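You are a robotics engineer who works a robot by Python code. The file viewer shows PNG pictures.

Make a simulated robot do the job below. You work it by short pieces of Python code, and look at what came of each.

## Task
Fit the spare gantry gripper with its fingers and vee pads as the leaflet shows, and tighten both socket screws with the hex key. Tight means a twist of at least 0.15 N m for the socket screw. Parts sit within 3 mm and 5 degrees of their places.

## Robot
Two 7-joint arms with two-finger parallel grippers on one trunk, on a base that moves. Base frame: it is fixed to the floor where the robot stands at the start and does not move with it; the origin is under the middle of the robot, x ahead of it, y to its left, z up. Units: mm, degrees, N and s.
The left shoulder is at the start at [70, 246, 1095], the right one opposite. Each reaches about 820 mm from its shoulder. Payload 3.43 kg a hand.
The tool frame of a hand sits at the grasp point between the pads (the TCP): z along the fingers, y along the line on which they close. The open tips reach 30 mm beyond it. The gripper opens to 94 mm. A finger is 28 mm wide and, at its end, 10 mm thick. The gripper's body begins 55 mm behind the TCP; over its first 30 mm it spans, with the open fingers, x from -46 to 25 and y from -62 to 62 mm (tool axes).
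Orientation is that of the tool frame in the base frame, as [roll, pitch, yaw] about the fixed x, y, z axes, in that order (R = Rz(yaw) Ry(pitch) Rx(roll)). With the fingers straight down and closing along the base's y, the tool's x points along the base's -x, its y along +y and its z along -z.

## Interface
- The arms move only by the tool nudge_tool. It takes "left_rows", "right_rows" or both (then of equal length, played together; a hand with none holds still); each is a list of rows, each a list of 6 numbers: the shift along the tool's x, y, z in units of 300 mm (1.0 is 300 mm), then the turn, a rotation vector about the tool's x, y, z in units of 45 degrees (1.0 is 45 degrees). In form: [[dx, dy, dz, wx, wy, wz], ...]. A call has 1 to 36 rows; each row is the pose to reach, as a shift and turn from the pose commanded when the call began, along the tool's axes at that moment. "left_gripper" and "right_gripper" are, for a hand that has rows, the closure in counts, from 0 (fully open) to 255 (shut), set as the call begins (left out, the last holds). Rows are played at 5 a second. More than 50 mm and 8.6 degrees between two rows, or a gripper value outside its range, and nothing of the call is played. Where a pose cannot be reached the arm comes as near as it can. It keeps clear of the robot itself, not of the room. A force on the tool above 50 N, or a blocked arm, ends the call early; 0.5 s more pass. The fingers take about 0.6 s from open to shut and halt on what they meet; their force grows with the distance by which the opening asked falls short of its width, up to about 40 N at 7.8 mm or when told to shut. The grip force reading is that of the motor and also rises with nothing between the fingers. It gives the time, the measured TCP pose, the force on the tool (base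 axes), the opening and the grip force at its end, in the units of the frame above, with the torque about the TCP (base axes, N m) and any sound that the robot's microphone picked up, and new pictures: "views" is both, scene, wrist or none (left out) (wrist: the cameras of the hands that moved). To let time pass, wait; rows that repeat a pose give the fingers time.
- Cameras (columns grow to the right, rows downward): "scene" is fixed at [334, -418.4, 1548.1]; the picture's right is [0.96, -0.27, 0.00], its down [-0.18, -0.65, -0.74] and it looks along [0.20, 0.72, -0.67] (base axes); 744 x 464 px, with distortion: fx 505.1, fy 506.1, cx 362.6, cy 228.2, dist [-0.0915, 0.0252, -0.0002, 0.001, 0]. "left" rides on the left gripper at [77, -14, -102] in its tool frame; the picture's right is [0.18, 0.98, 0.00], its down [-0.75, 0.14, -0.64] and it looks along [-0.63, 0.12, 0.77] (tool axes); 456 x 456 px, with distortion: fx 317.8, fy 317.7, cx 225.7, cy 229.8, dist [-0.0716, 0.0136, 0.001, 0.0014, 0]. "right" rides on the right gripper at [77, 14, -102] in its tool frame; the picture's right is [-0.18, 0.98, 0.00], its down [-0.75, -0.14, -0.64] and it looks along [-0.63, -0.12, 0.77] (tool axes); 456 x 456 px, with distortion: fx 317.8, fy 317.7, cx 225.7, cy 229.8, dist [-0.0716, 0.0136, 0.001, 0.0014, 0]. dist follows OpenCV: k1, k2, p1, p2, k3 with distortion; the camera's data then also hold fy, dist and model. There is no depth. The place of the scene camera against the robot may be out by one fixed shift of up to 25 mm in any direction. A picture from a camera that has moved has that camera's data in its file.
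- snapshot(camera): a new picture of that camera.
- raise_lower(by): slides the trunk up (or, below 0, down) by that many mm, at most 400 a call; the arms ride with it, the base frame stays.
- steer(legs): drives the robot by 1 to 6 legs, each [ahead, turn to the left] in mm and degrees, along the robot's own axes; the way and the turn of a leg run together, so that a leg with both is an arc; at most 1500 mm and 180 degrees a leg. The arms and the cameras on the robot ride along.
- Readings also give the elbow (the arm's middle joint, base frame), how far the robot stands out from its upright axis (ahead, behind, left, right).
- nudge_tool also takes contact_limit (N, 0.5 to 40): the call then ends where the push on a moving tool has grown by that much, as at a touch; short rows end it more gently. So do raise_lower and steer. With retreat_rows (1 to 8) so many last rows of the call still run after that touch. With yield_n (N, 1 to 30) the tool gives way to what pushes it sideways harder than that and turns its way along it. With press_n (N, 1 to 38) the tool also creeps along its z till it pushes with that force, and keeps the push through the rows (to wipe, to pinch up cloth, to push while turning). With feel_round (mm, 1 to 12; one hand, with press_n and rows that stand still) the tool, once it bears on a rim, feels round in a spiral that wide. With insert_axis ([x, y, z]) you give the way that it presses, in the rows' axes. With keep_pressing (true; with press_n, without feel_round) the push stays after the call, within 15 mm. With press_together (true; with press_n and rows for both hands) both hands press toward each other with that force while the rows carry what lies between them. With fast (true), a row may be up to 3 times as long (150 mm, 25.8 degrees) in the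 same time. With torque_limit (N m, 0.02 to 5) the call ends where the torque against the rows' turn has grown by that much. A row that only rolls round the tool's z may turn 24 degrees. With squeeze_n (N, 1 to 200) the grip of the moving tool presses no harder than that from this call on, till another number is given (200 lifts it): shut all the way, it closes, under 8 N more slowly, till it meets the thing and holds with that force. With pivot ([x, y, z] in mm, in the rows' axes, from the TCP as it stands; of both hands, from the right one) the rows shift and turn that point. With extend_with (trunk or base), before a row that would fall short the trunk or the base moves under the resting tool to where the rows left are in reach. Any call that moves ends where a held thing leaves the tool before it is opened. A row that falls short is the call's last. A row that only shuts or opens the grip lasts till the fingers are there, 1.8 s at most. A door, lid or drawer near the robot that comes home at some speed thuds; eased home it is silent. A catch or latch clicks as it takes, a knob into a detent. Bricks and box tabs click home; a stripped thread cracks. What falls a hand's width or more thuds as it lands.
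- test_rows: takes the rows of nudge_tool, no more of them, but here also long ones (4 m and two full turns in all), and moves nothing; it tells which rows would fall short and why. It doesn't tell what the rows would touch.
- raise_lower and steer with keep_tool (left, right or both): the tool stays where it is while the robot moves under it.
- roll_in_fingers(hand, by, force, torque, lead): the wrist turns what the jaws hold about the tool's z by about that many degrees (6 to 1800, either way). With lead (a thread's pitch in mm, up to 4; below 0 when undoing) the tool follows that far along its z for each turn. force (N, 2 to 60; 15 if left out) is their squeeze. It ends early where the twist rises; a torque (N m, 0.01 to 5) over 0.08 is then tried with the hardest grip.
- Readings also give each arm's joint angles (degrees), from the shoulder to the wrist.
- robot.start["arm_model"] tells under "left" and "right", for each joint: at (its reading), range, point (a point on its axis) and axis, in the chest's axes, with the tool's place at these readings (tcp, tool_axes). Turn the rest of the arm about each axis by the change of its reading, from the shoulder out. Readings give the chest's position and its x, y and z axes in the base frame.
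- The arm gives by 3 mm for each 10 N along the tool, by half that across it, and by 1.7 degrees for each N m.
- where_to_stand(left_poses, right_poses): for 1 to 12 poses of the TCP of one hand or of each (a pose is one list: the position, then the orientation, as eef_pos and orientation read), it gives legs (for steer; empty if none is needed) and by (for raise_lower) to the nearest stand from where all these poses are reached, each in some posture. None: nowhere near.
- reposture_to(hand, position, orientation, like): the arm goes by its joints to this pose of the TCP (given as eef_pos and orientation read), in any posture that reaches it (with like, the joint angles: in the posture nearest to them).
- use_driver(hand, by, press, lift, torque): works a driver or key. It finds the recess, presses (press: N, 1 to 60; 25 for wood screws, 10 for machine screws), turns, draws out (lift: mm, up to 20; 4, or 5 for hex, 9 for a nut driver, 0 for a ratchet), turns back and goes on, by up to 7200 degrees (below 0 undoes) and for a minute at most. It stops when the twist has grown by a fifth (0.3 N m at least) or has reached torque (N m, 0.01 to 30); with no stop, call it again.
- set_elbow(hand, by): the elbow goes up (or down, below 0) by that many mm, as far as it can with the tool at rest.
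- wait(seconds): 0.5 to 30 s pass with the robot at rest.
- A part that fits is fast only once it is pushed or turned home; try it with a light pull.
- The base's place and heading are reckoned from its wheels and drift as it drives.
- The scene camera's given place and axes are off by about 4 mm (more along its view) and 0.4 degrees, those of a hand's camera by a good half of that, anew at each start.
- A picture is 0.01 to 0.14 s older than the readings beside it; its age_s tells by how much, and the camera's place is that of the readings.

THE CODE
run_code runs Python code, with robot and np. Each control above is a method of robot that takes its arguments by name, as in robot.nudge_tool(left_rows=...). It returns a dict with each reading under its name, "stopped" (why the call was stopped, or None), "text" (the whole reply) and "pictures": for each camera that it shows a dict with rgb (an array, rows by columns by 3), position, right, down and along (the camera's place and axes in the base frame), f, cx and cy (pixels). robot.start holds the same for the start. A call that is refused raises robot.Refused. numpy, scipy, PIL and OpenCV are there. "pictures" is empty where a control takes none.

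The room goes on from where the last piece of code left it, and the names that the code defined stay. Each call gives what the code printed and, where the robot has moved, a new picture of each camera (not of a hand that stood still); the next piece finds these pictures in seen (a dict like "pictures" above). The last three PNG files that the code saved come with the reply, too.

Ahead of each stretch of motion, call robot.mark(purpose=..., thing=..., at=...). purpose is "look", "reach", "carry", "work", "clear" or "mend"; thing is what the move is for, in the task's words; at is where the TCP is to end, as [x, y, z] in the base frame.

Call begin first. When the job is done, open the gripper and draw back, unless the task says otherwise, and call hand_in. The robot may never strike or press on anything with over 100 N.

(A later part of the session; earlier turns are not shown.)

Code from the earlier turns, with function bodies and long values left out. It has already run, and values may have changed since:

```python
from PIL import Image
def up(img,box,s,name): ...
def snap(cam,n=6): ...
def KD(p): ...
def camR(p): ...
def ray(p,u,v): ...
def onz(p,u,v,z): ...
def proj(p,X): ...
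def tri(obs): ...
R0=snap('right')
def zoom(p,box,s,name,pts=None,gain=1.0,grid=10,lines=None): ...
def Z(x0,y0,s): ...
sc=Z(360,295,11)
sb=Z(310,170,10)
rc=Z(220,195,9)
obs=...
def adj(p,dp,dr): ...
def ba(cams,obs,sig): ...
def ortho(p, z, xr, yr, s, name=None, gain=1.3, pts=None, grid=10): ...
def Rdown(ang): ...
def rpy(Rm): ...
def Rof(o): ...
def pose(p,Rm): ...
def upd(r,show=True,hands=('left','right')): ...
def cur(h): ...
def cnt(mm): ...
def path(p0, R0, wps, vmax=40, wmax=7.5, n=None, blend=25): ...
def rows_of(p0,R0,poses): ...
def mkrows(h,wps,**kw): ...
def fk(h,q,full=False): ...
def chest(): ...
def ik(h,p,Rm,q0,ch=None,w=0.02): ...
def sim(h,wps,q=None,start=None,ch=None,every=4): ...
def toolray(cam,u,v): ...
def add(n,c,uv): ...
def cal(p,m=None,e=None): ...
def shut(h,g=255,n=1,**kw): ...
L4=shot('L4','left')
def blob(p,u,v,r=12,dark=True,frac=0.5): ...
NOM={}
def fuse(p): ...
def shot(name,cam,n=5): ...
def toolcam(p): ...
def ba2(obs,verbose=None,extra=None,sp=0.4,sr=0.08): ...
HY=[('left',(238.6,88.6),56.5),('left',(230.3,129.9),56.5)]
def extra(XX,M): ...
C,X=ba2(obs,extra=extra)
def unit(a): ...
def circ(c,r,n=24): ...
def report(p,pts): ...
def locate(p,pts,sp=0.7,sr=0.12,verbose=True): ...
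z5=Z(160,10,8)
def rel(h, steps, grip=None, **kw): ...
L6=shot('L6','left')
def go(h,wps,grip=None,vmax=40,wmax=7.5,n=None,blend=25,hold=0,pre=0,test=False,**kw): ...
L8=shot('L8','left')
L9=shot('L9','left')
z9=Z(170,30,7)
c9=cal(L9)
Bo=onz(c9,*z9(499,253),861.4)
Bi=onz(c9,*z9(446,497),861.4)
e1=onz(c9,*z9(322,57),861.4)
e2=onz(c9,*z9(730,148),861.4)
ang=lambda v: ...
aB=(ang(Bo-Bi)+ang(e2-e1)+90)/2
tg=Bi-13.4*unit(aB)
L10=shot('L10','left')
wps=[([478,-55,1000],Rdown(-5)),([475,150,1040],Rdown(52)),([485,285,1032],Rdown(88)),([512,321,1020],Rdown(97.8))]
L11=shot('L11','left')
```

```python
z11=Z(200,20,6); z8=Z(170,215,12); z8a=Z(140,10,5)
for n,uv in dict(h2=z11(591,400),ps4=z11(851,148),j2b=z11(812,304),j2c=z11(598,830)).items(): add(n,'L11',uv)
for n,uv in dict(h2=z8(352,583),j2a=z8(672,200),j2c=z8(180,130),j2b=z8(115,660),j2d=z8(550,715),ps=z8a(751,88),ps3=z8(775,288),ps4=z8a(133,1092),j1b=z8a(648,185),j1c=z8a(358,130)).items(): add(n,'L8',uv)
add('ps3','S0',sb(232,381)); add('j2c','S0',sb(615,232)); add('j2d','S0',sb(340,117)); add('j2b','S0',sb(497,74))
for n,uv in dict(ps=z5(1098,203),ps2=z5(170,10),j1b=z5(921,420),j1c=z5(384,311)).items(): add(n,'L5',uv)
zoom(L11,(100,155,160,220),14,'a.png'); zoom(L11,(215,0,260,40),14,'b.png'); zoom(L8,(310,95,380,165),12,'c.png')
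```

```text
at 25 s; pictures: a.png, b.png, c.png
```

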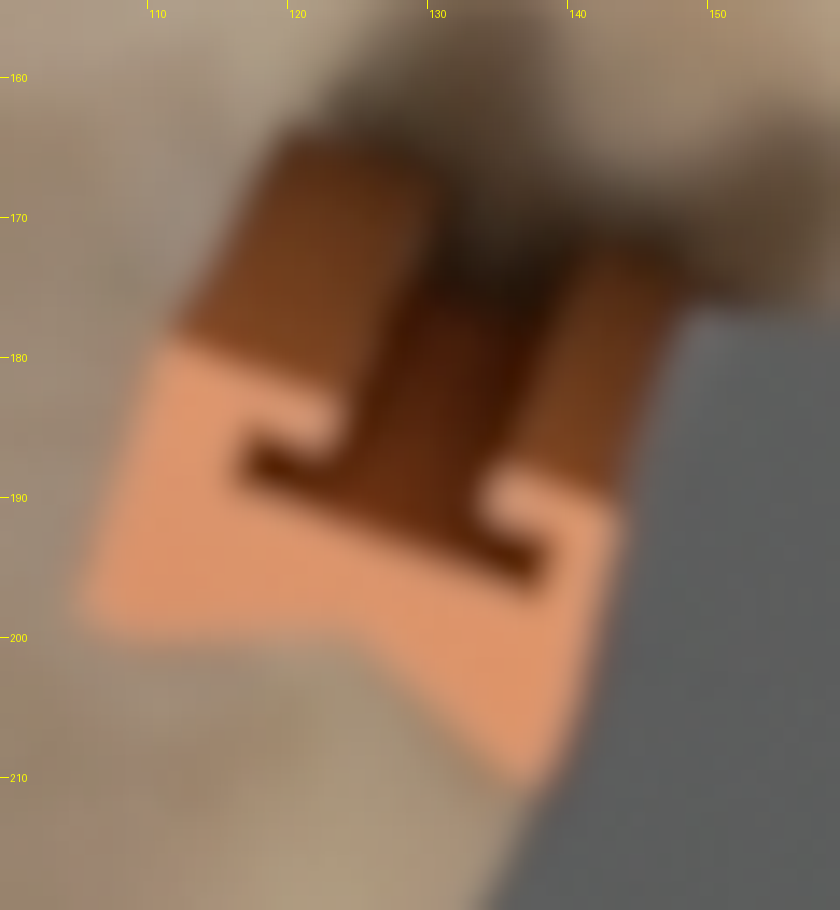

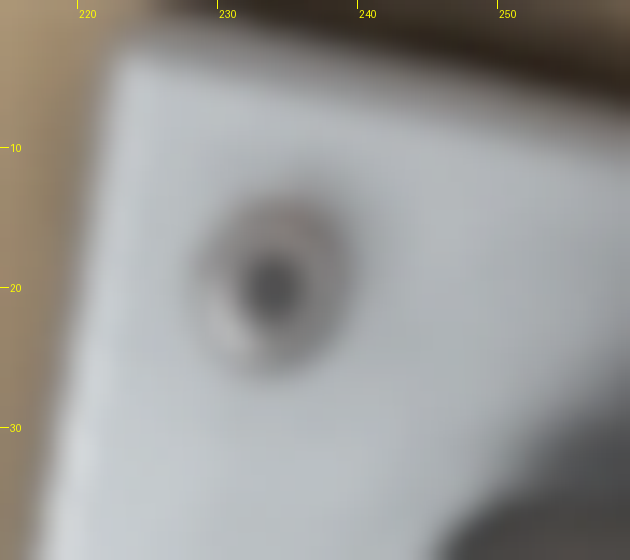

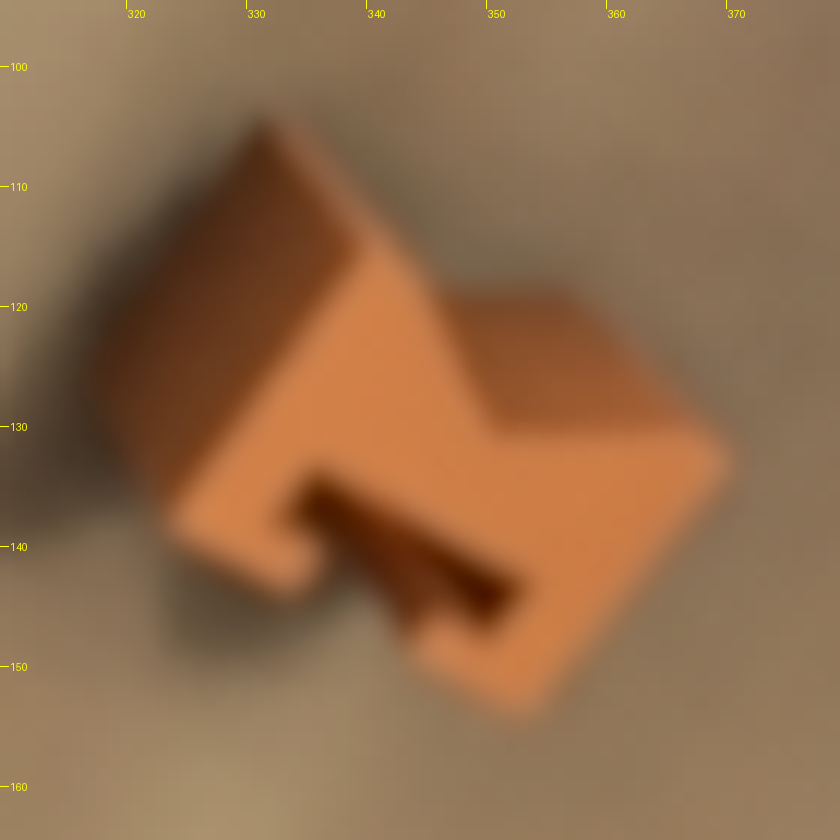

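```python
za=Z(100,155,14);zb=Z(215,0,14);zc=Z(310,95,12)
add('ps3','L11',zb(272,290))
for n,uv in dict(P1d=za(165,335),P1a=za(68,622),P1c=za(630,508),P1v=za(358,640)).items(): add(n,'L11',uv)
for n,uv in dict(P1b=zc(368,238),P1c=zc(160,528),P1d=zc(528,730),P1a=zc(743,457),P1v=zc(497,435)).items(): add(n,'L8',uv)
add('P1v','L4',Z(265,105,12)(535,465))
for n,uv in dict(B_t1=z9(197,952),B_t2=z9(217,800),B_t3=z9(643,876),B_t4=z9(606,1022),B_out=z9(499,253),B_in=z9(446,497)).items(): add(n,'L9',uv)
add('B_out','S0',sc(549,1050)); add('B_in','S0',sc(396,1070))
def extra(XX,M):
    r=[]
    for h,uv,z in HY:
        q=dict(L4 if h=='left' else R0);t,Rn=NOM[h];q['position']=t;q['right'],q['down'],q['along']=Rn.T;q['Rt']=np.eye(3)
        r.append(onz(cal(q,M[h]),*uv,z)[1]/0.15)
    for ks,s in ((('h1','h2','j1b','j1c','j1d','j2a','j2b','j2c','j2d'),.3),(('A_out','A_in','A_b1','A_b2','B_out','B_in'),.2),(('P1a','P1b','P1c','P1d','P1v'),.2),([k for k in XX if k[1:3]=='_t'],.3),(('ps','ps2','ps3','ps4'),.2),(('scr1','scr2'),.2)):
        zs=np.array([XX[k][2] for k in ks]); r+=list((zs-np.mean(zs))/s)
    return r
HY=[('left',(238.5,88.6),57.8),('left',(230.2,129.9),57.8)]
C,X=ba2(obs,extra=extra,verbose=lambda n:n[0] in'hjpPs' or n in('A_in','B_in','A_t1'))
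T4=toolcam(L4)
for z in (57,58,59): print(z,onz(T4,238.4,88.6,z).round(2),onz(T4,230.1,129.9,z).round(2))
```

```text
left [ 0.75 -1.01  1.77 -0.18 -0.06 -0.15]
right [ 0.83  0.23 -0.95  0.02  0.01 -0.1 ]
scene [ 6.   -7.53 -9.54 -0.14 -0.15 -0.27]
  L0 [ 0.06 -0.06 -0.04 -0.03 -0.02  0.04]
  L1 [-0.51 -0.17 -0.11  0.    0.06  0.03]
  L11 [ 0.35  0.03  0.12 -0.01 -0.05  0.04]
  L2 [ 0.41  0.   -0.12 -0.03 -0.   -0.05]
  L4 [-0.36  0.19  0.08  0.04  0.07 -0.03]
  L5 [ 0.14  0.02  0.01  0.02 -0.04 -0.  ]
  L8 [-0.16 -0.13  0.06 -0.06  0.01  0.04]
  L9 [ 0.13  0.13 -0.07  0.01 -0.02 -0.01]
  R0 [-0.06  0.02  0.07 -0.    0.    0.02]
A_in [514.9  33.1 860.4] [('S0', [0.1, -0.1]), ('R0', [0.0, -0.2]), ('L0', [0.9, -0.2]), ('L1', [-0.1, -0.1]), ('L2', [0.1, -0.1])]
A_t1 [493.8  51.4 910.3] [('S0', [-0.3, -0.1]), ('R0', [-0.2, -0.0]), ('L0', [-0.3, 0.8]), ('L1', [0.5, 0.1]), ('L2', [-0.3, 0.0])]
hold_s [595.7  -1.1 854.2] [('S0', [-0.2, 0.1]), ('R0', [-0.2, -0.0]), ('L0', [0.2, 0.5])]
hold_c [583.   -7.6 848.1] [('S0', [0.0, -0.0]), ('R0', [-0.0, -0.0])]
scr1 [587.8  63.1 879.5] [('S0', [0.2, 0.5]), ('L0', [0.1, 0.3]), ('L1', [0.1, 0.4]), ('L2', [0.0, -0.2])]
scr2 [593.5  23.5 879.5] [('S0', [0.2, 0.4]), ('L0', [-0.3, 0.2]), ('L1', [-0.0, 0.1]), ('L2', [0.0, 0.0])]
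h1 [570.7 181.2 928.3] [('S0', [-0.0, 0.6]), ('L0', [-0.1, -0.4]), ('L4', [-0.1, 0.1])]
h2 [545.2 359.3 928.3] [('S0', [0.1, 0.4]), ('L0', [-0.3, -0.6]), ('L11', [-0.0, -0.1]), ('L8', [-0.1, 0.1])]
ps [533.7 155.9 860.9] [('S0', [0.0, 0.0]), ('L0', [-0.3, -0.6]), ('L1', [-0.5, 1.4]), ('L4', [0.1, 0.1]), ('L8', [0.1, -0.5]), ('L5', [-0.2, 0.1])]
pc [526.3 146.  857.4] [('S0', [-0.2, -0.1]), ('L0', [0.8, -0.3]), ('L1', [-1.2, 0.0]), ('L4', [0.2, -0.2])]
j1a [547.4 224.6 925.2] [('S0', [-0.1, 0.2]), ('L0', [0.1, 0.2])]
j1b [554.3 167.  928.1] [('S0', [0.1, 0.0]), ('L0', [-0.1, 0.3]), ('L4', [-0.1, -0.2]), ('L8', [-0.0, 1.0]), ('L5', [0.2, -0.1])]
j2a [533.5 312.8 928.2] [('S0', [-0.3, 0.2]), ('L0', [0.3, 0.4]), ('L8', [-0.0, -0.2])]
P1a [435.5 204.5 879.7] [('S0', [-0.4, 0.3]), ('L0', [0.7, -0.0]), ('L4', [0.1, 0.2]), ('L11', [0.4, 0.1]), ('L8', [-0.0, -0.2])]
P1b [469.6 199.7 879.7] [('S0', [0.8, 0.5]), ('L0', [-0.5, -0.1]), ('L4', [-0.2, 0.7]), ('L8', [0.3, -0.0])]
P1c [472.4 224.1 879.6] [('S0', [0.4, -0.4]), ('L0', [-0.3, -0.6]), ('L4', [0.1, 0.3]), ('L11', [3.3, 1.5]), ('L8', [0.6, 0.4])]
P1d [438.7 228.9 879.7] [('S0', [-0.2, -0.2]), ('L0', [-0.6, -0.0]), ('L4', [-0.2, -0.3]), ('L11', [-0.5, -0.3]), ('L8', [-0.2, -0.1])]
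P1e [436.3 205.8 849.6] [('S0', [0.1, -0.1]), ('L0', [-0.0, -0.1])]
hold_s2 [584.   86.7 854.5] [('L1', [0.1, -0.0]), ('L0', [0.7, 0.7]), ('R0', [0.1, 0.3]), ('L2', [0.1, -0.2])]
j1c [589.6 171.9 928.3] [('L4', [0.2, -0.2]), ('S0', [0.1, -0.4]), ('L0', [1.1, -0.8]), ('L8', [-0.2, 0.0]), ('L5', [0.0, -0.0])]
j1d [582.1 227.9 928.1] [('L4', [0.2, 0.2]), ('S0', [2.0, -0.4]), ('L0', [-0.7, 0.3])]
ps2 [613.  167.2 861. ] [('L4', [0.0, 0.0]), ('L1', [0.4, -0.2]), ('S0', [0.1, -0.1]), ('L5', [-0.2, 0.0])]
ps4 [582.4 384.3 860.9] [('L11', [-0.2, 0.1]), ('L8', [-0.3, 0.4])]
j2b [561.2 374.2 928.2] [('L11', [-0.1, -0.0]), ('L8', [-0.0, 0.0]), ('S0', [0.3, -0.2])]
j2c [568.  317.8 928.1] [('L11', [1.7, 0.2]), ('L8', [1.5, 0.1]), ('S0', [-0.4, 0.1])]
j2d [525.6 368.9 928.2] [('L8', [-0.1, -0.2]), ('S0', [-0.4, -0.1])]
ps3 [502.8 373.1 861. ] [('L8', [-0.0, -0.6]), ('S0', [0.1, -0.1]), ('L11', [-0.0, -0.1])]
P1v [453.5 209.2 879.7] [('L11', [-0.2, -0.2]), ('L8', [-0.0, -0.1]), ('L4', [-0.1, -0.1])]
B_in [494.3 -65.7 860.3] [('L9', [0.1, -0.0]), ('S0', [-0.2, -0.2])]
57 [35.4  -0.15 57.  ] [14.49  0.01 57.  ]
58 [35.13 -0.06 58.  ] [14.09  0.1  58.  ]
59 [34.87  0.03 59.  ] [13.68  0.19 59.  ]
at 25 s; pictures: none, as the robot has not moved
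```

```python
S1=shot('S1','scene',12); cs=cal(S1)
H1=X['h1'].copy();H2=X['h2'].copy(); ub=(H2-H1);ub[2]=0;print(np.linalg.norm(ub),ang(ub));ub/=np.linalg.norm(ub); vb=np.cross([0,0,1],ub)
def boxlines(p,o,ux,xr,yr,zr):
    uy=np.cross([0,0,1],ux); V={(i,j,k):o+ux*xr[i]+uy*yr[j]+np.array([0,0,zr[k]]) for i in(0,1) for j in(0,1) for k in(0,1)}
    return [(proj(p,V[a])[0],proj(p,V[b])[0]) for a in V for b in V if a<b and sum(abs(np.subtract(a,b)))==1]
def fingerlines(p,hole,ux,zt,th=10):  # ux points from the screw hole to the upright, zt = top of the foot
    o=np.array([hole[0],hole[1],zt]); return boxlines(p,o,ux,(-13,31),(-17,17),(-th,0))+boxlines(p,o,ux,(31,44),(-17,17),(0,50))
a=zoom(S1,(360,185,420,260),14,None,gain=1.3); b=zoom(S1,(360,185,420,260),14,None,gain=1.3,lines=fingerlines(cs,H1,ub,938.2))
im=Image.new('RGB',(a.width*2,a.height));im.paste(a,(0,0));im.paste(b,(a.width,0));im.save('a.png')
zoom(R0,(280,200,350,270),14,'b.png',gain=1.5,lines=fingerlines(C['R0'],X['A_out'],(X['A_in']-X['A_out'])/np.linalg.norm(X['A_in']-X['A_out']),860.4))
zoom(L8,(180,20,290,200),7,'c.png',lines=fingerlines(C['L8'],H1,ub,938.2))
```

```text
179.87452275156 98.13922080863098
at 25 s; pictures: a.png, b.png, c.png
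```

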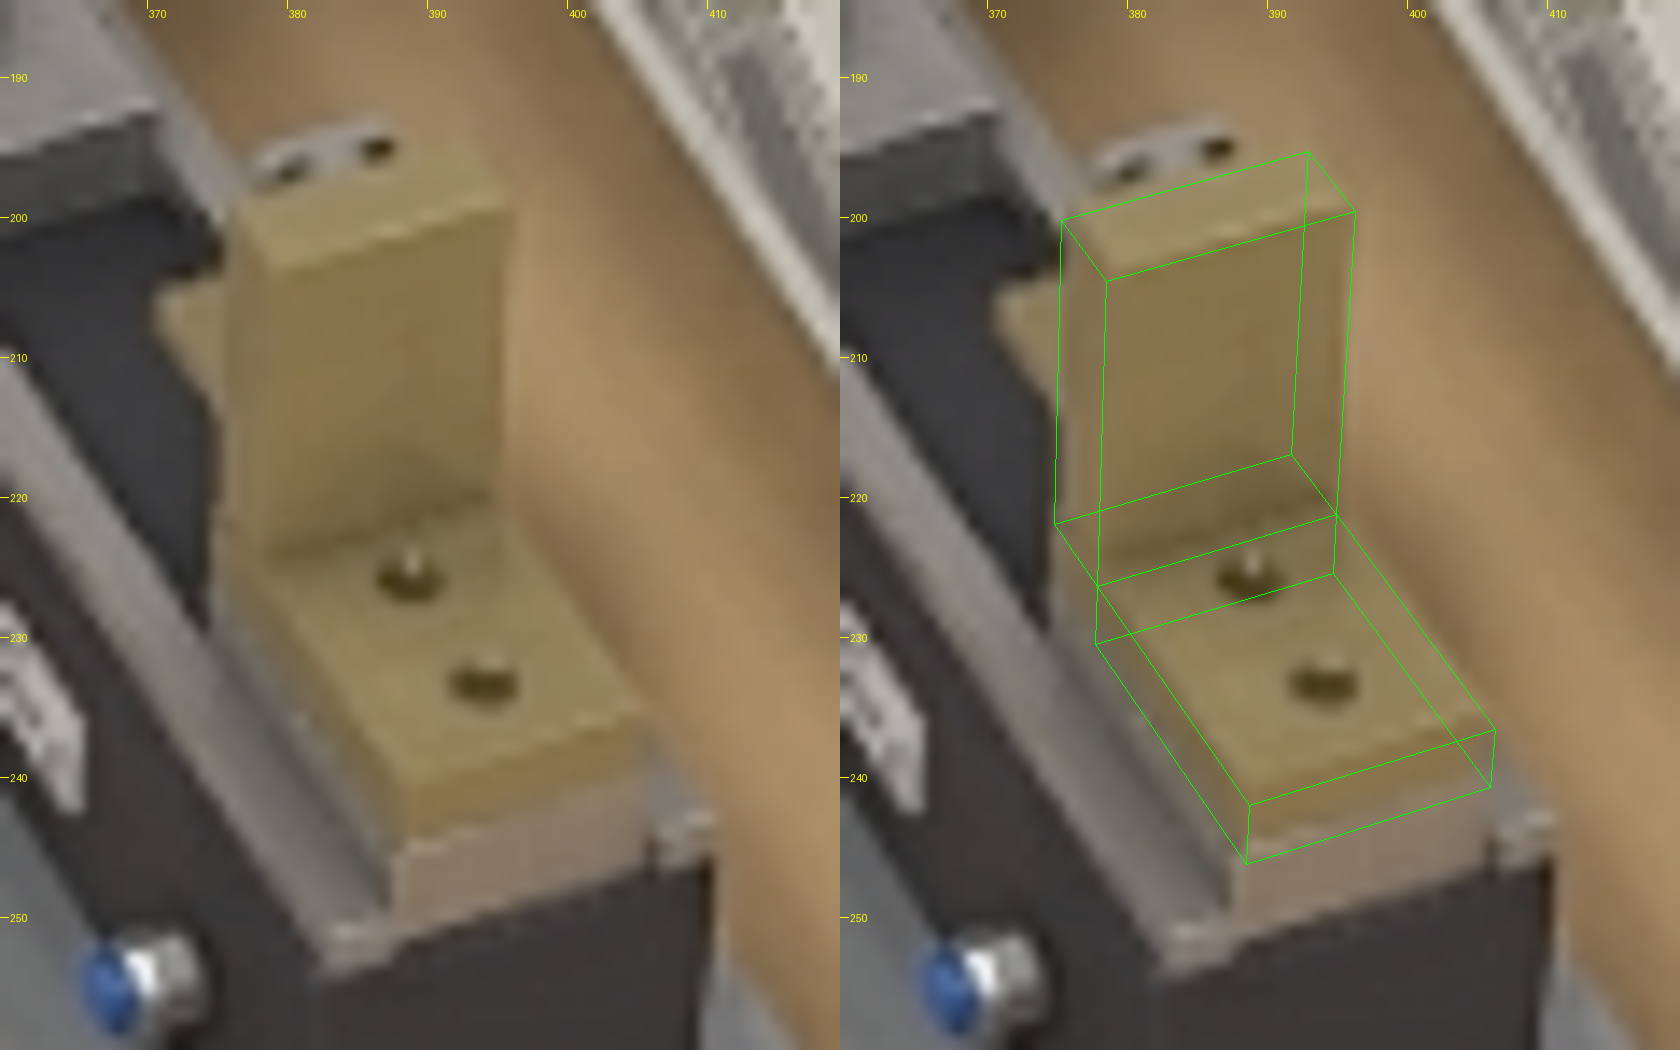

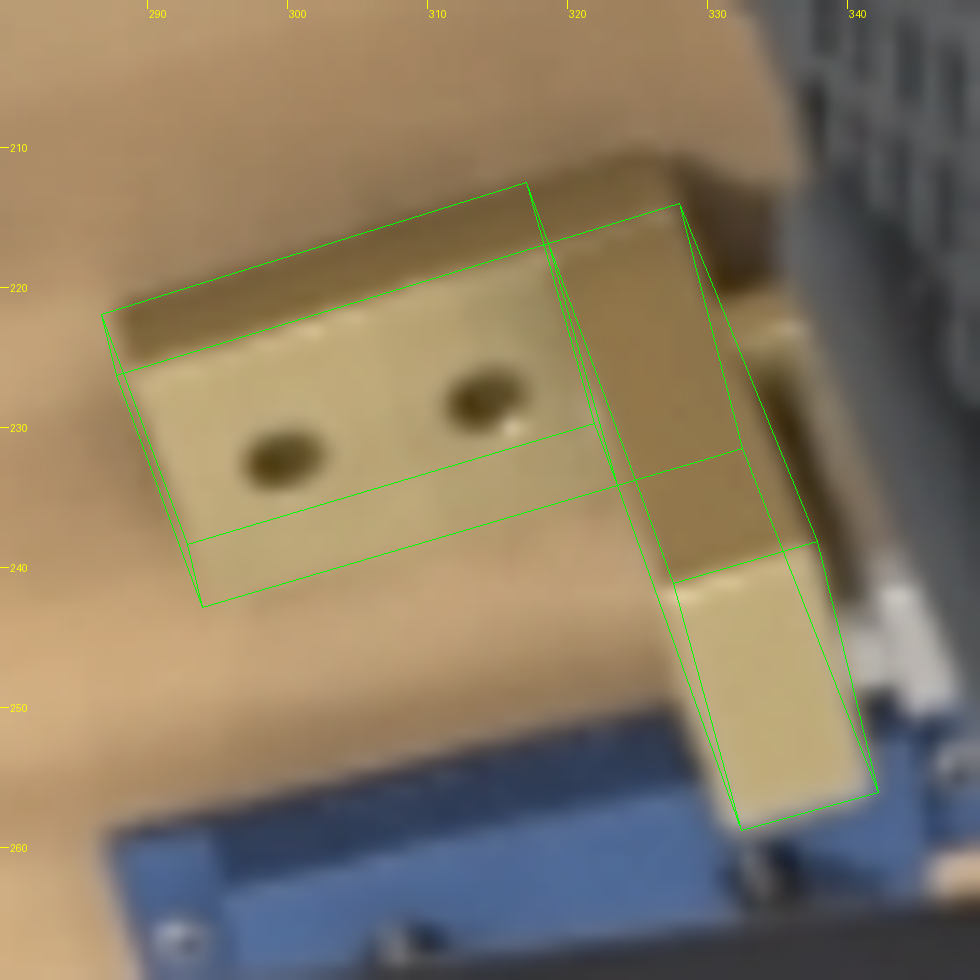

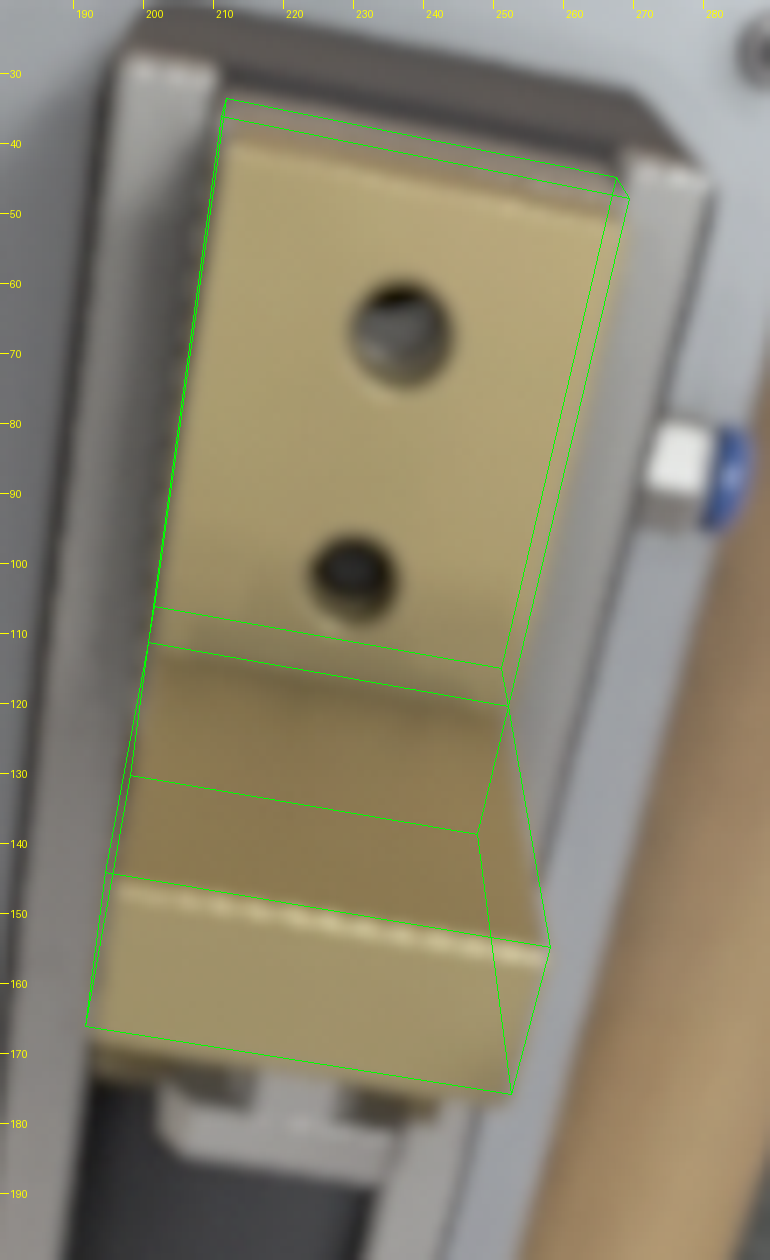

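```python
ub=unit(98.0); D2=H2-21*ub; D1=H1+21*ub
tB=D2-13.8*ub; tB[2]=999; print(tB)
r=go('left',[(tB+[-0.3,0,21],Rdown(98)),(tB+[-0.3,0,11],Rdown(98))],vmax=15,blend=8,hold=1)
L12=shot('L12','left')
report(L12,{'dowel hole bottom':[13.8,.15,68.8],'screw hole bottom':[34.9,0,68.8]}); print(D2,H2)
zoom(L12,(160,0,310,160),8,'a.png',pts=proj(cal(L12),[X['j2b'],X['j2d'],H2,D2+[0,0,7],X['ps3'],X['ps4']]))
```

```text
[550.083251   324.83745375 999.        ]
t 26.6 stopped: None
  left [551.1, 324.1, 1011.9] [179.9, -0.2, 98.1] F [0.7, -0.6, -0.9] T [0.0, 0.01, 0.01] open 32.7 grip 40.5
   q [108.2, 55.2, 82.1, 85.9, 58.2, 121.0, 87.3] elbow [250.0, 464.4, 1152.2]
  out [602.0, 272.0, 536.0, 448.0] chest [-0.0, 0.7, 1095.8] {}
dowel hole bottom [548.62 337.98 943.86]
screw hole bottom [545.49 358.85 943.91]
[548.1626622  338.5031531  928.32574023] [545.24002708 359.29878254 928.32574023]
at 27 s; pictures: scene, left, a.png
```

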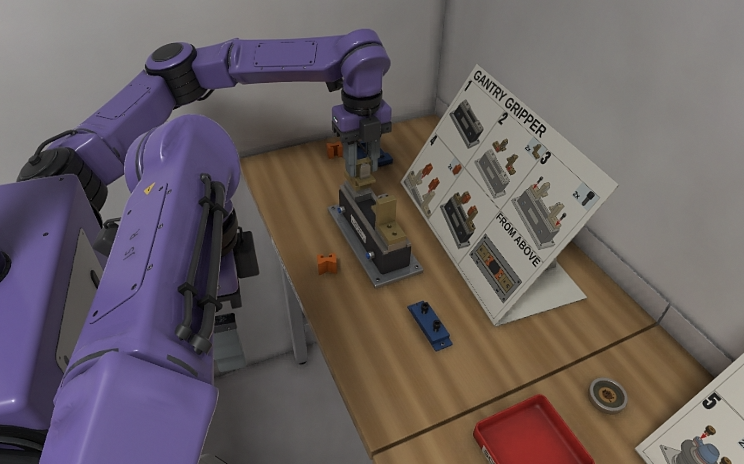

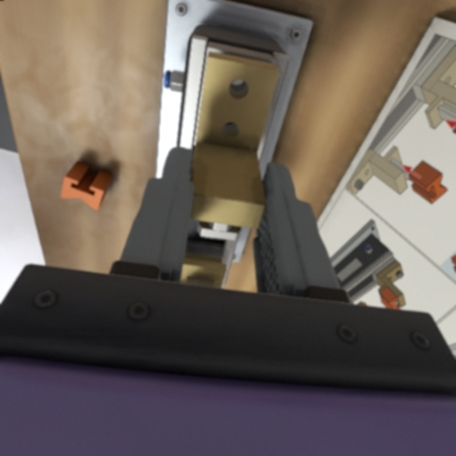

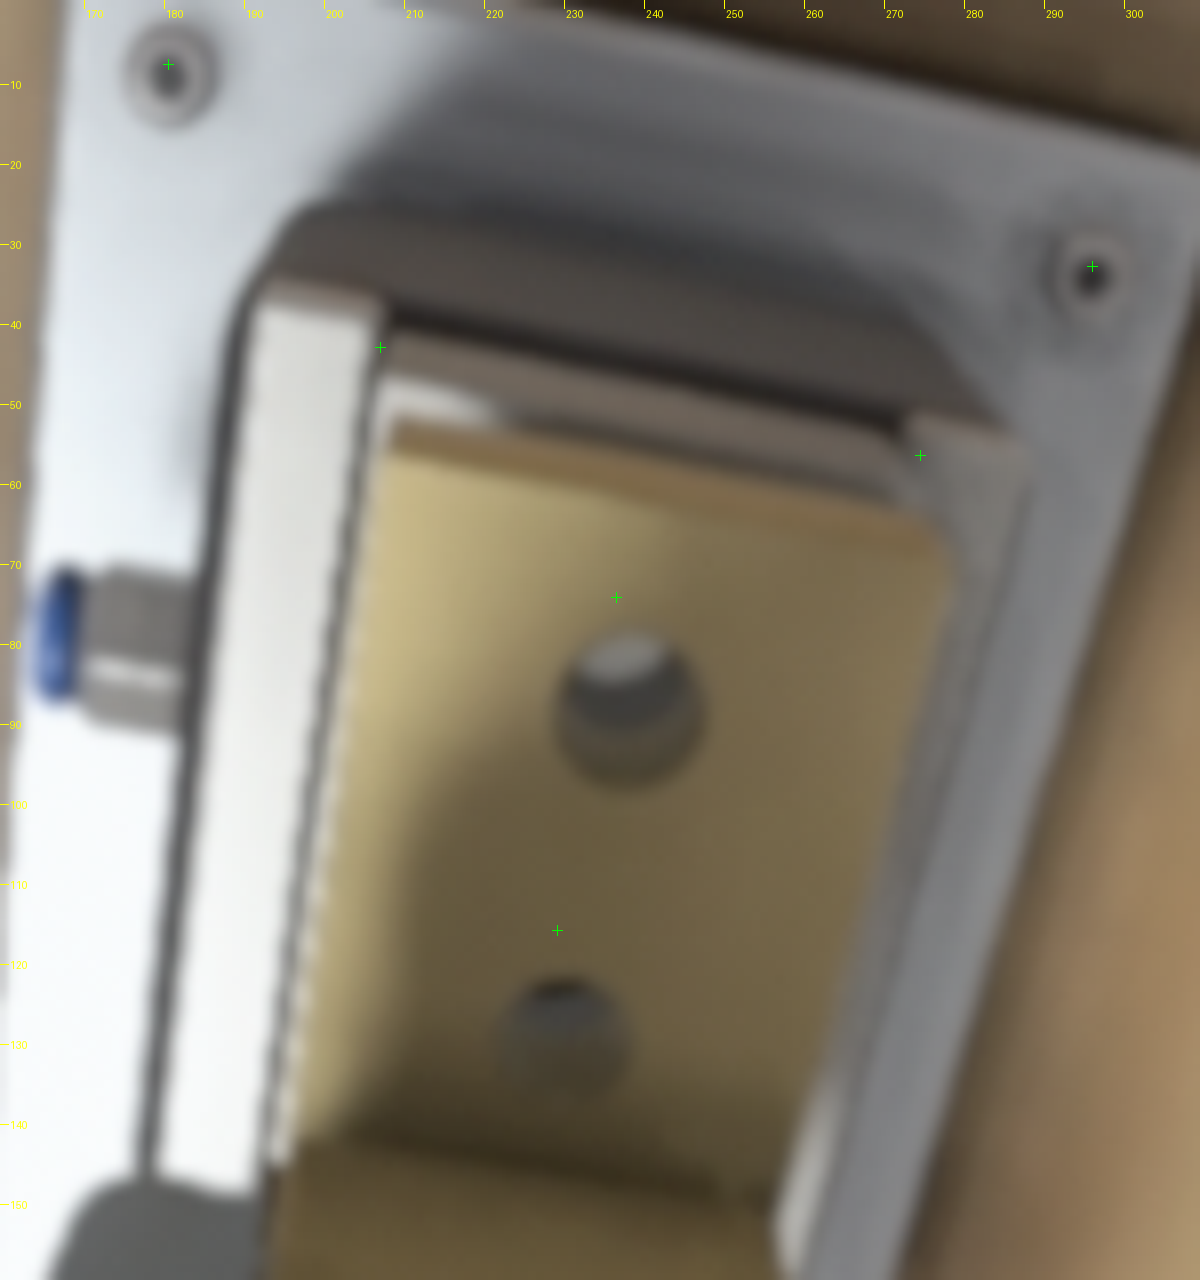

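```python
z12=Z(160,0,8); Mc=(H1+H2)/2
mir=lambda q: np.array([2*Mc[0]-q[0],2*Mc[1]-q[1],q[2]])
q6=locate(L6,[(X['ps'],z5(1121,209)),(X['ps2'],z5(156,6)),(X['j1b'],z5(948,441)),(X['j1c'],z5(380,325))])
q12=locate(L12,[(mir(X['ps']),z12(1091,279)),(mir(X['ps2']),z12(169,78)),(mir(X['j1b']),z12(915,485)),(mir(X['j1c']),z12(383,375))])
hp=np.array([13.8,.15,62])
seat=mir(q6['tcp']+q6['Rt']@hp); now=q12['tcp']+q12['Rt']@hp; print(seat,now,D2,seat-now)
q12b=locate(L12,[(X['ps4'],z12(1091,279)),(X['ps3'],z12(169,78)),(X['j2b'],z12(915,485)),(X['j2d'],z12(383,375))]); print(D2-(q12b['tcp']+q12b['Rt']@hp))
```

```text
err [-0.82 -0.46  0.3   0.03  0.05  0.04] res [[0.1, 0.1], [-0.2, 0.1], [0.1, -0.2], [0.1, -0.0]] tcp [565.8  215.94 999.42] [-179.95   -0.16  -82.24]
err [ 0.41  0.83 -0.33  0.08  0.12  0.02] res [[-0.4, -0.2], [-0.1, -0.0], [0.2, 0.1], [0.2, -0.1]] tcp [ 550.52  325.1  1012.14] [179.98  -0.22  98.12]
[548.35740938 338.45151436 937.45830777] [548.70439278 339.02413407 950.19582459] [548.1626622  338.5031531  928.32574023] [ -0.3469834   -0.57261971 -12.73751682]
err [-0.51  1.75 -0.38 -0.12 -0.03  0.04] res [[-0.1, 0.5], [-0.0, 0.5], [0.4, -0.6], [-0.3, -0.3]] tcp [ 549.88  325.67 1012.42] [179.87   0.    98.14]
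[ -0.0512563   -0.8682477  -22.09904913]
at 27 s; pictures: none, as the robot has not moved
```

```python
d=np.array([-0.25,-0.7,0])
r=rel('left',[d+[0,0,-z] for z in (2,4.5,7,9.5,12,14,16,17.5,19)],contact_limit=9)
L13=shot('L13','left'); zoom(L13,(160,0,310,160),8,'a.png'); print(L13['tcp'])
```

```text
t 29.1 stopped: stopped in row 9 (left hand): the force on the tool changed by as much as was asked; the commanded pose now lies on the row's line, as far along as the tool got
  left [550.7, 323.6, 999.6] [179.9, -0.1, 98.1] F [0.9, 0.3, 1.0] T [-0.03, -0.01, 0.0] open 32.7 grip 39.4
   q [106.8, 55.7, 82.2, 86.8, 58.5, 119.2, 88.6] elbow [252.3, 469.7, 1145.1]
  out [601.0, 272.0, 537.0, 448.0] chest [-0.2, 0.5, 1095.7] {}
[549.9416159  323.89788113 999.75140524]
at 29 s; pictures: scene, left, a.png
```

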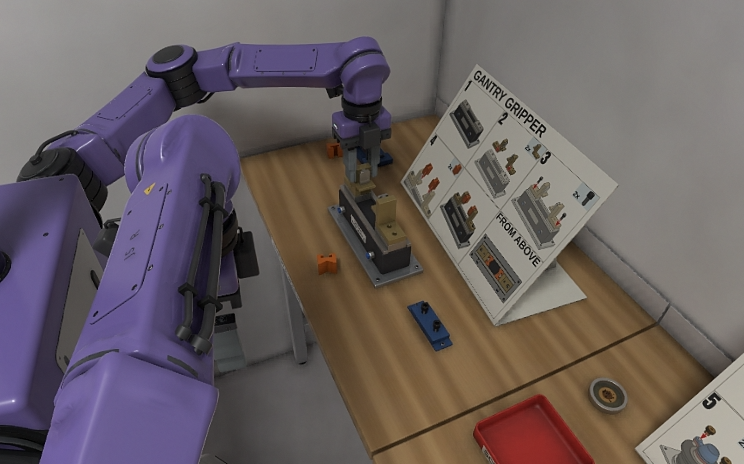

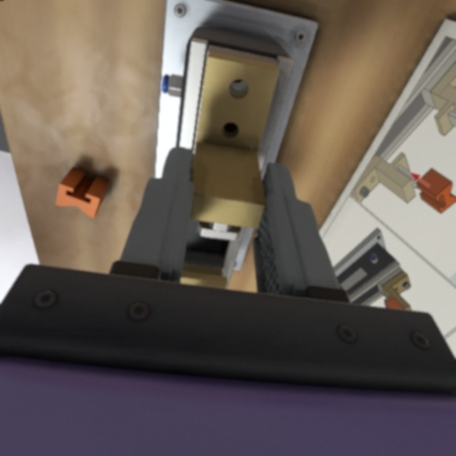

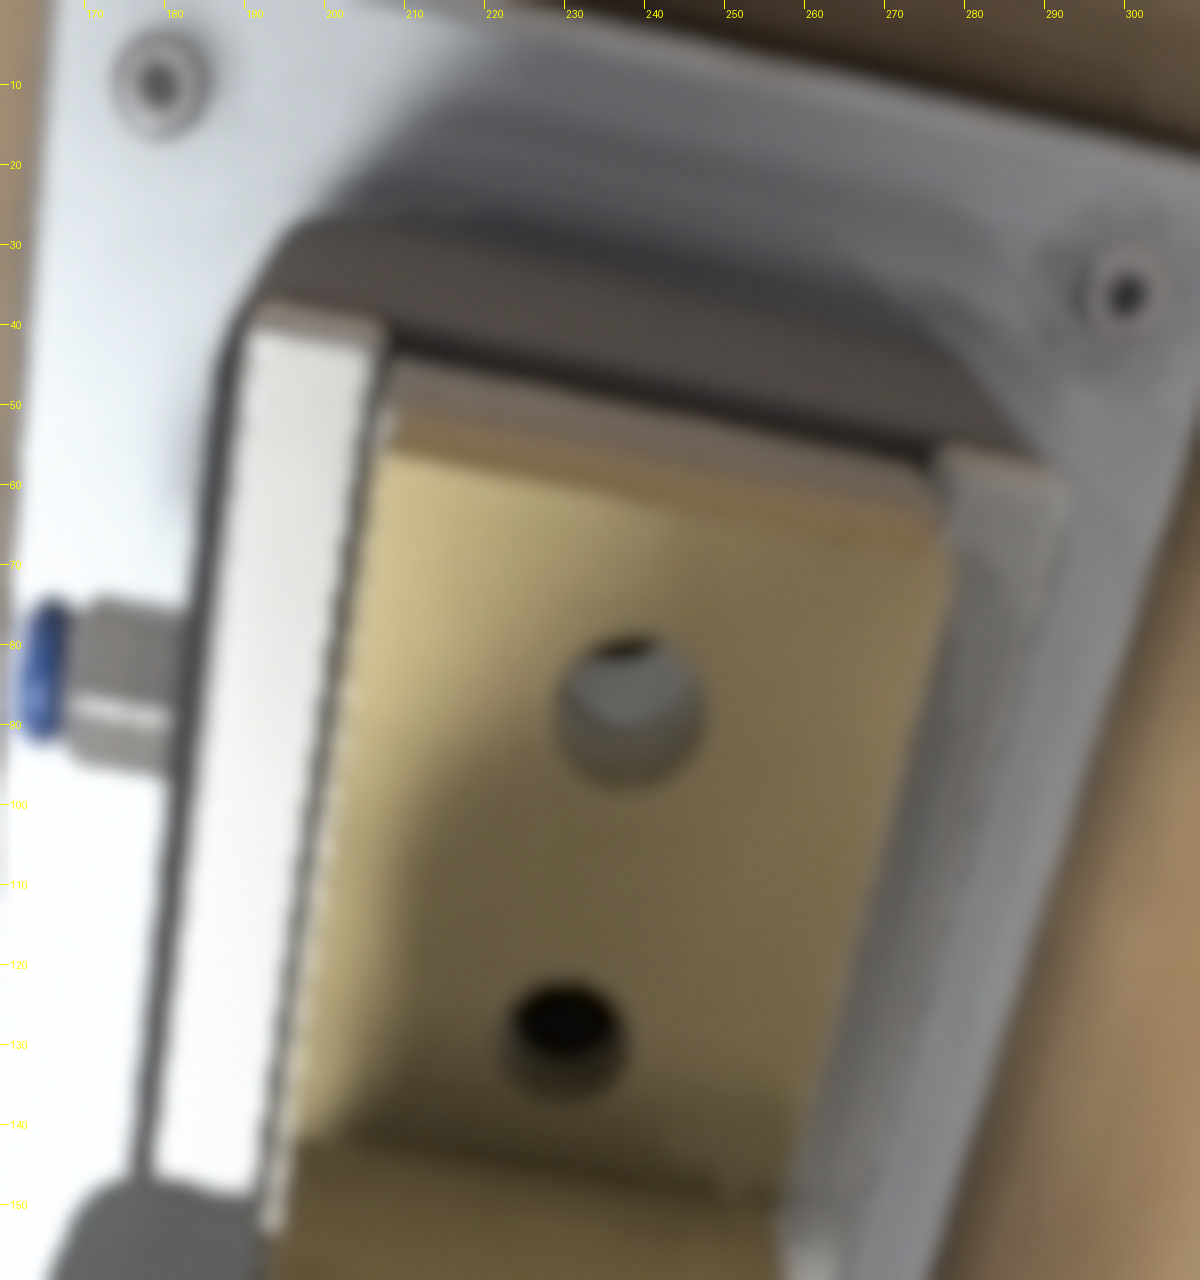

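```python
robot.mark(purpose='clear',thing='second finger',at=[550,324,1045])
r=rel('left',[[0,0,0],[0,0,0.5],[0,0,6],[0,0,24],[0,0,46]],grip=cnt(52))
L14=shot('L14','left'); zoom(L14,(140,10,310,270),5,'a.png')
robot.mark(purpose='reach',thing='first socket screw',at=[587.8,63.1,902])
wps=[([582,100,1045],Rdown(20)),([587.8,63.1,1000],Rdown(8)),([587.8,63.1,935],Rdown(8))]
r=go('left',wps,grip=cnt(32),blend=30,hold=1)
L15=shot('L15','left'); zoom(L15,(130,40,350,240),6,'b.png',gain=1.3,pts=proj(cal(L15),[X['scr1'],X['scr2'],X['hold_s'],X['hold_s2']]))
```

```text
t 30.8 stopped: None
  left [548.9, 325.0, 1046.5] [179.8, 0.0, 98.0] F [0.0, -0.2, -0.5] T [-0.01, 0.01, -0.01] open 51.8 grip 0.1
   q [112.9, 54.0, 80.8, 84.0, 58.0, 125.6, 83.9] elbow [248.6, 462.5, 1167.9]
  out [600.0, 272.0, 532.0, 448.0] chest [-0.3, 0.4, 1095.8] {}
t 34.6 stopped: None
  left [589.8, 62.7, 934.6] [-180.0, 0.1, 8.3] F [0.1, 0.6, 0.6] T [0.02, 0.01, -0.01] open 31.6 grip 0.0
   q [99.4, 16.3, 79.9, 67.6, 68.0, 105.0, 25.3] elbow [355.0, 300.0, 1135.2]
  out [692.0, 272.0, 373.0, 448.0] chest [-0.2, 0.4, 1095.8] {}
at 35 s; pictures: scene, left, a.png, b.png
```

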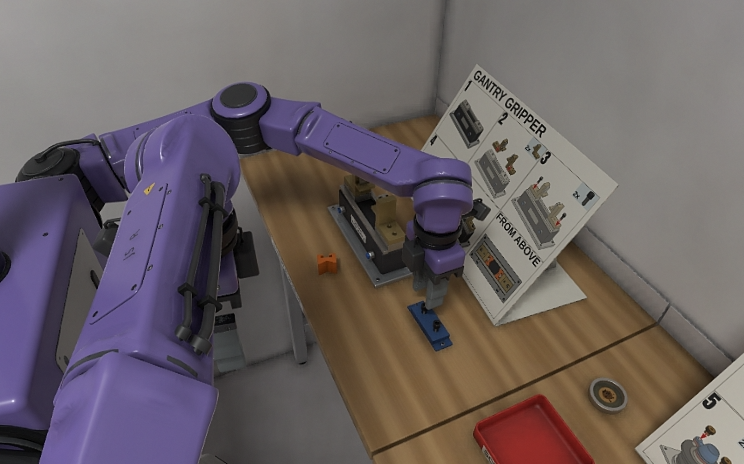

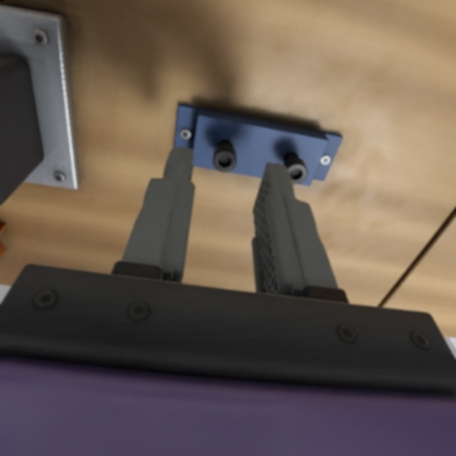

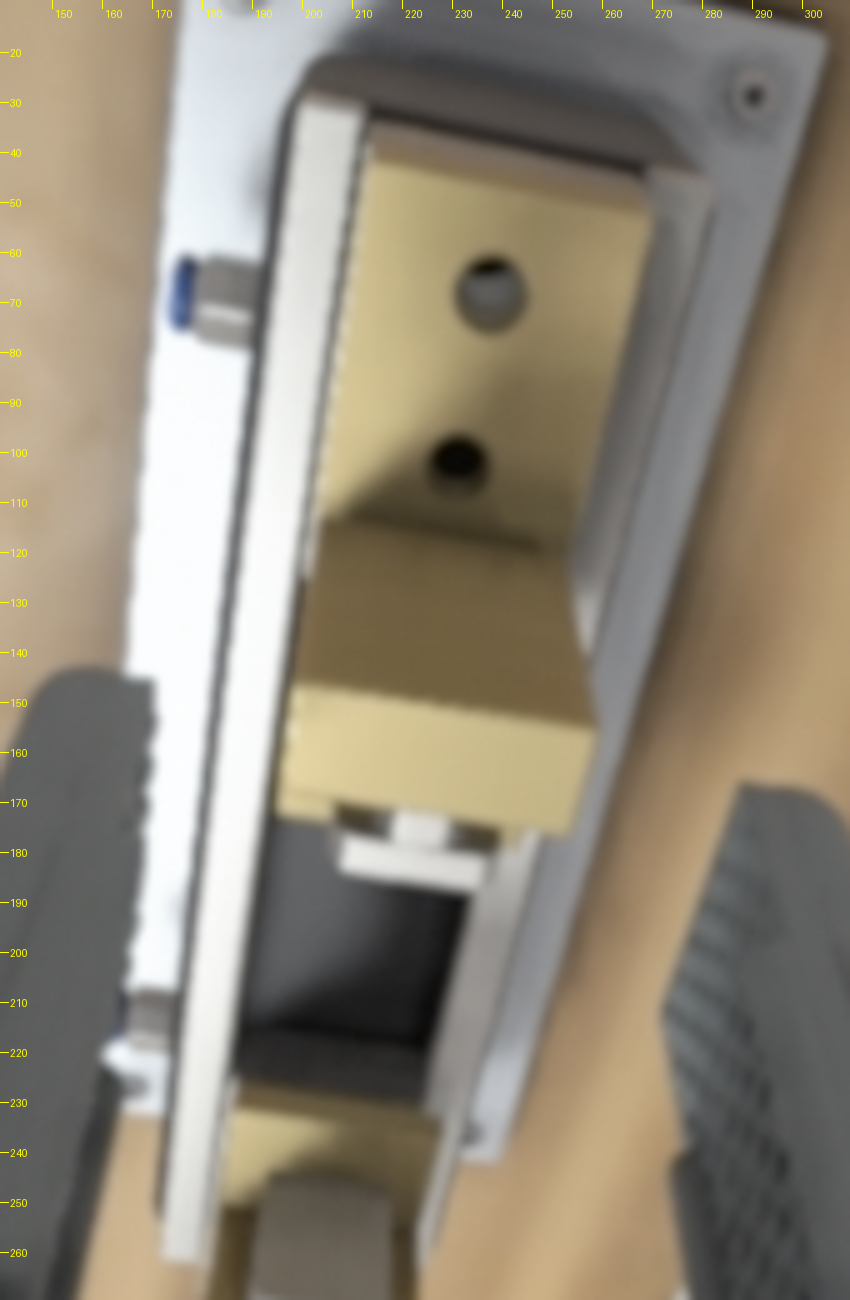

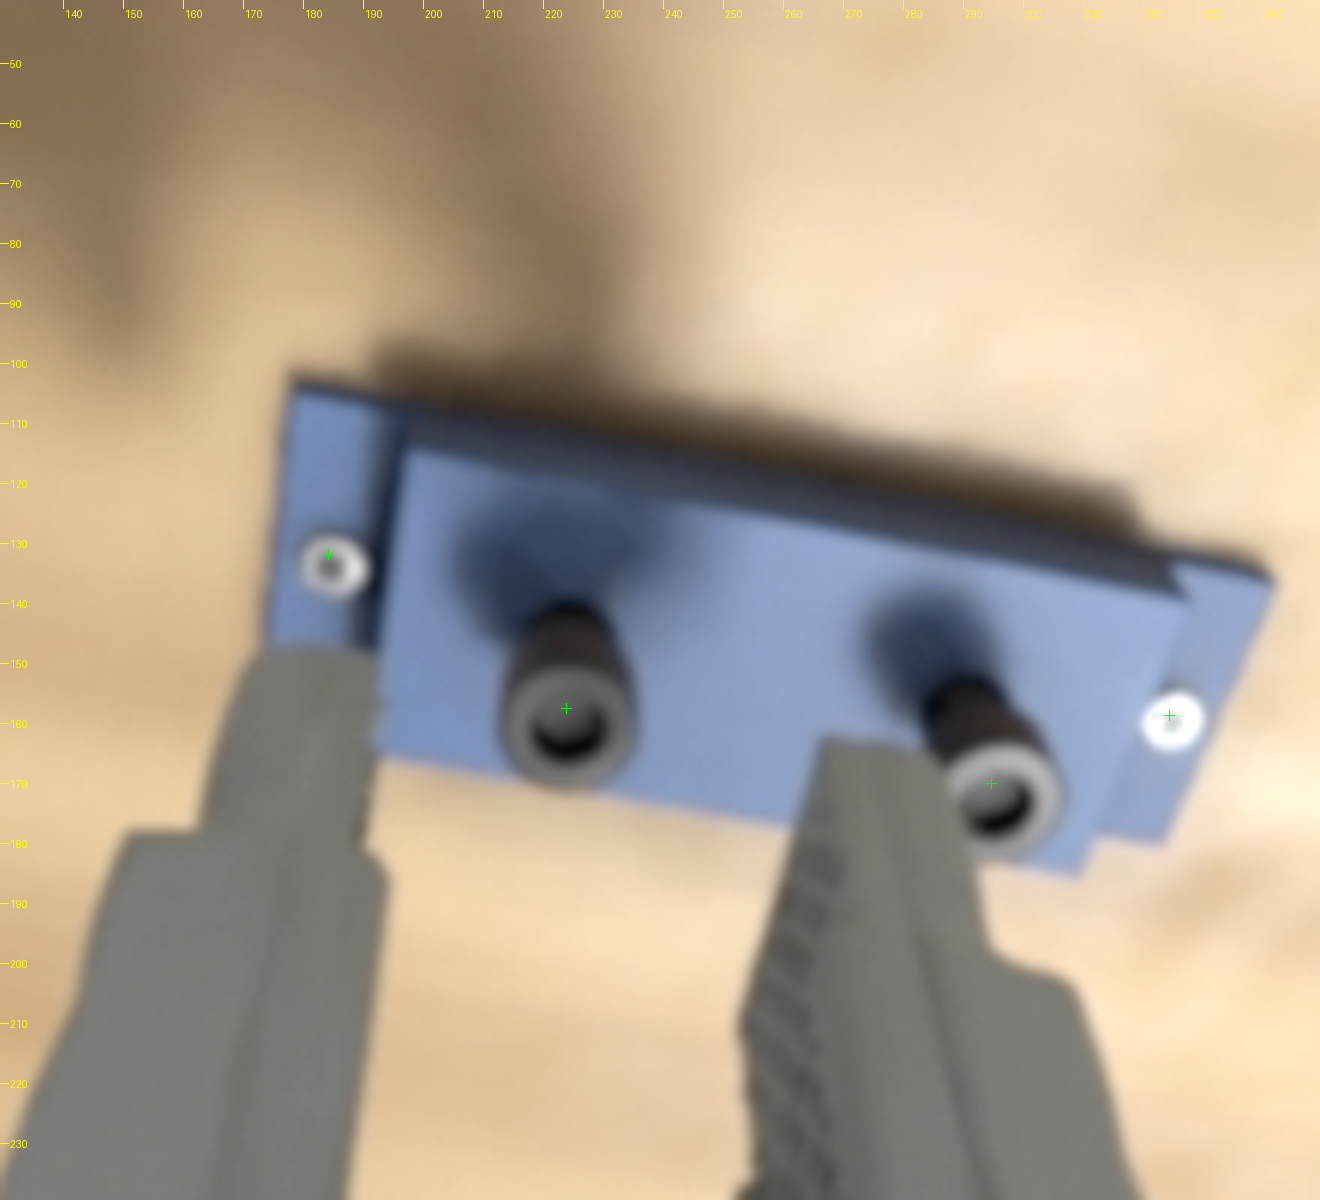

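```python
z15=Z(130,40,6)
for n,uv in dict(scr1=z15(568,727),scr2=z15(996,801),hold_s2=z15(331,567),hold_s=z15(1173,722),ht1=z15(405,447),ht2=z15(1192,598),ht3=z15(1083,878)).items(): add(n,'L15',uv)
za=Z(30,25,8)
add('ht1','L2',za(125,1033)); add('ht1','L1',Z(40,20,6)(292,614)); add('ht2','S0',sc(990,440)); add('ht3','S0',sc(797,512)); add('ht3','R0',rc(683,615))
for n,uv in dict(ps4=z8a(755,95),ps=z8a(133,1086),ps2=z8a(474,1134),F2h=z8a(491,294)).items(): add(n,'L14',uv)
zoom(L15,(20,15,90,195),7,'a.png',gain=1.2)
```

```text
at 35 s; pictures: a.png
```

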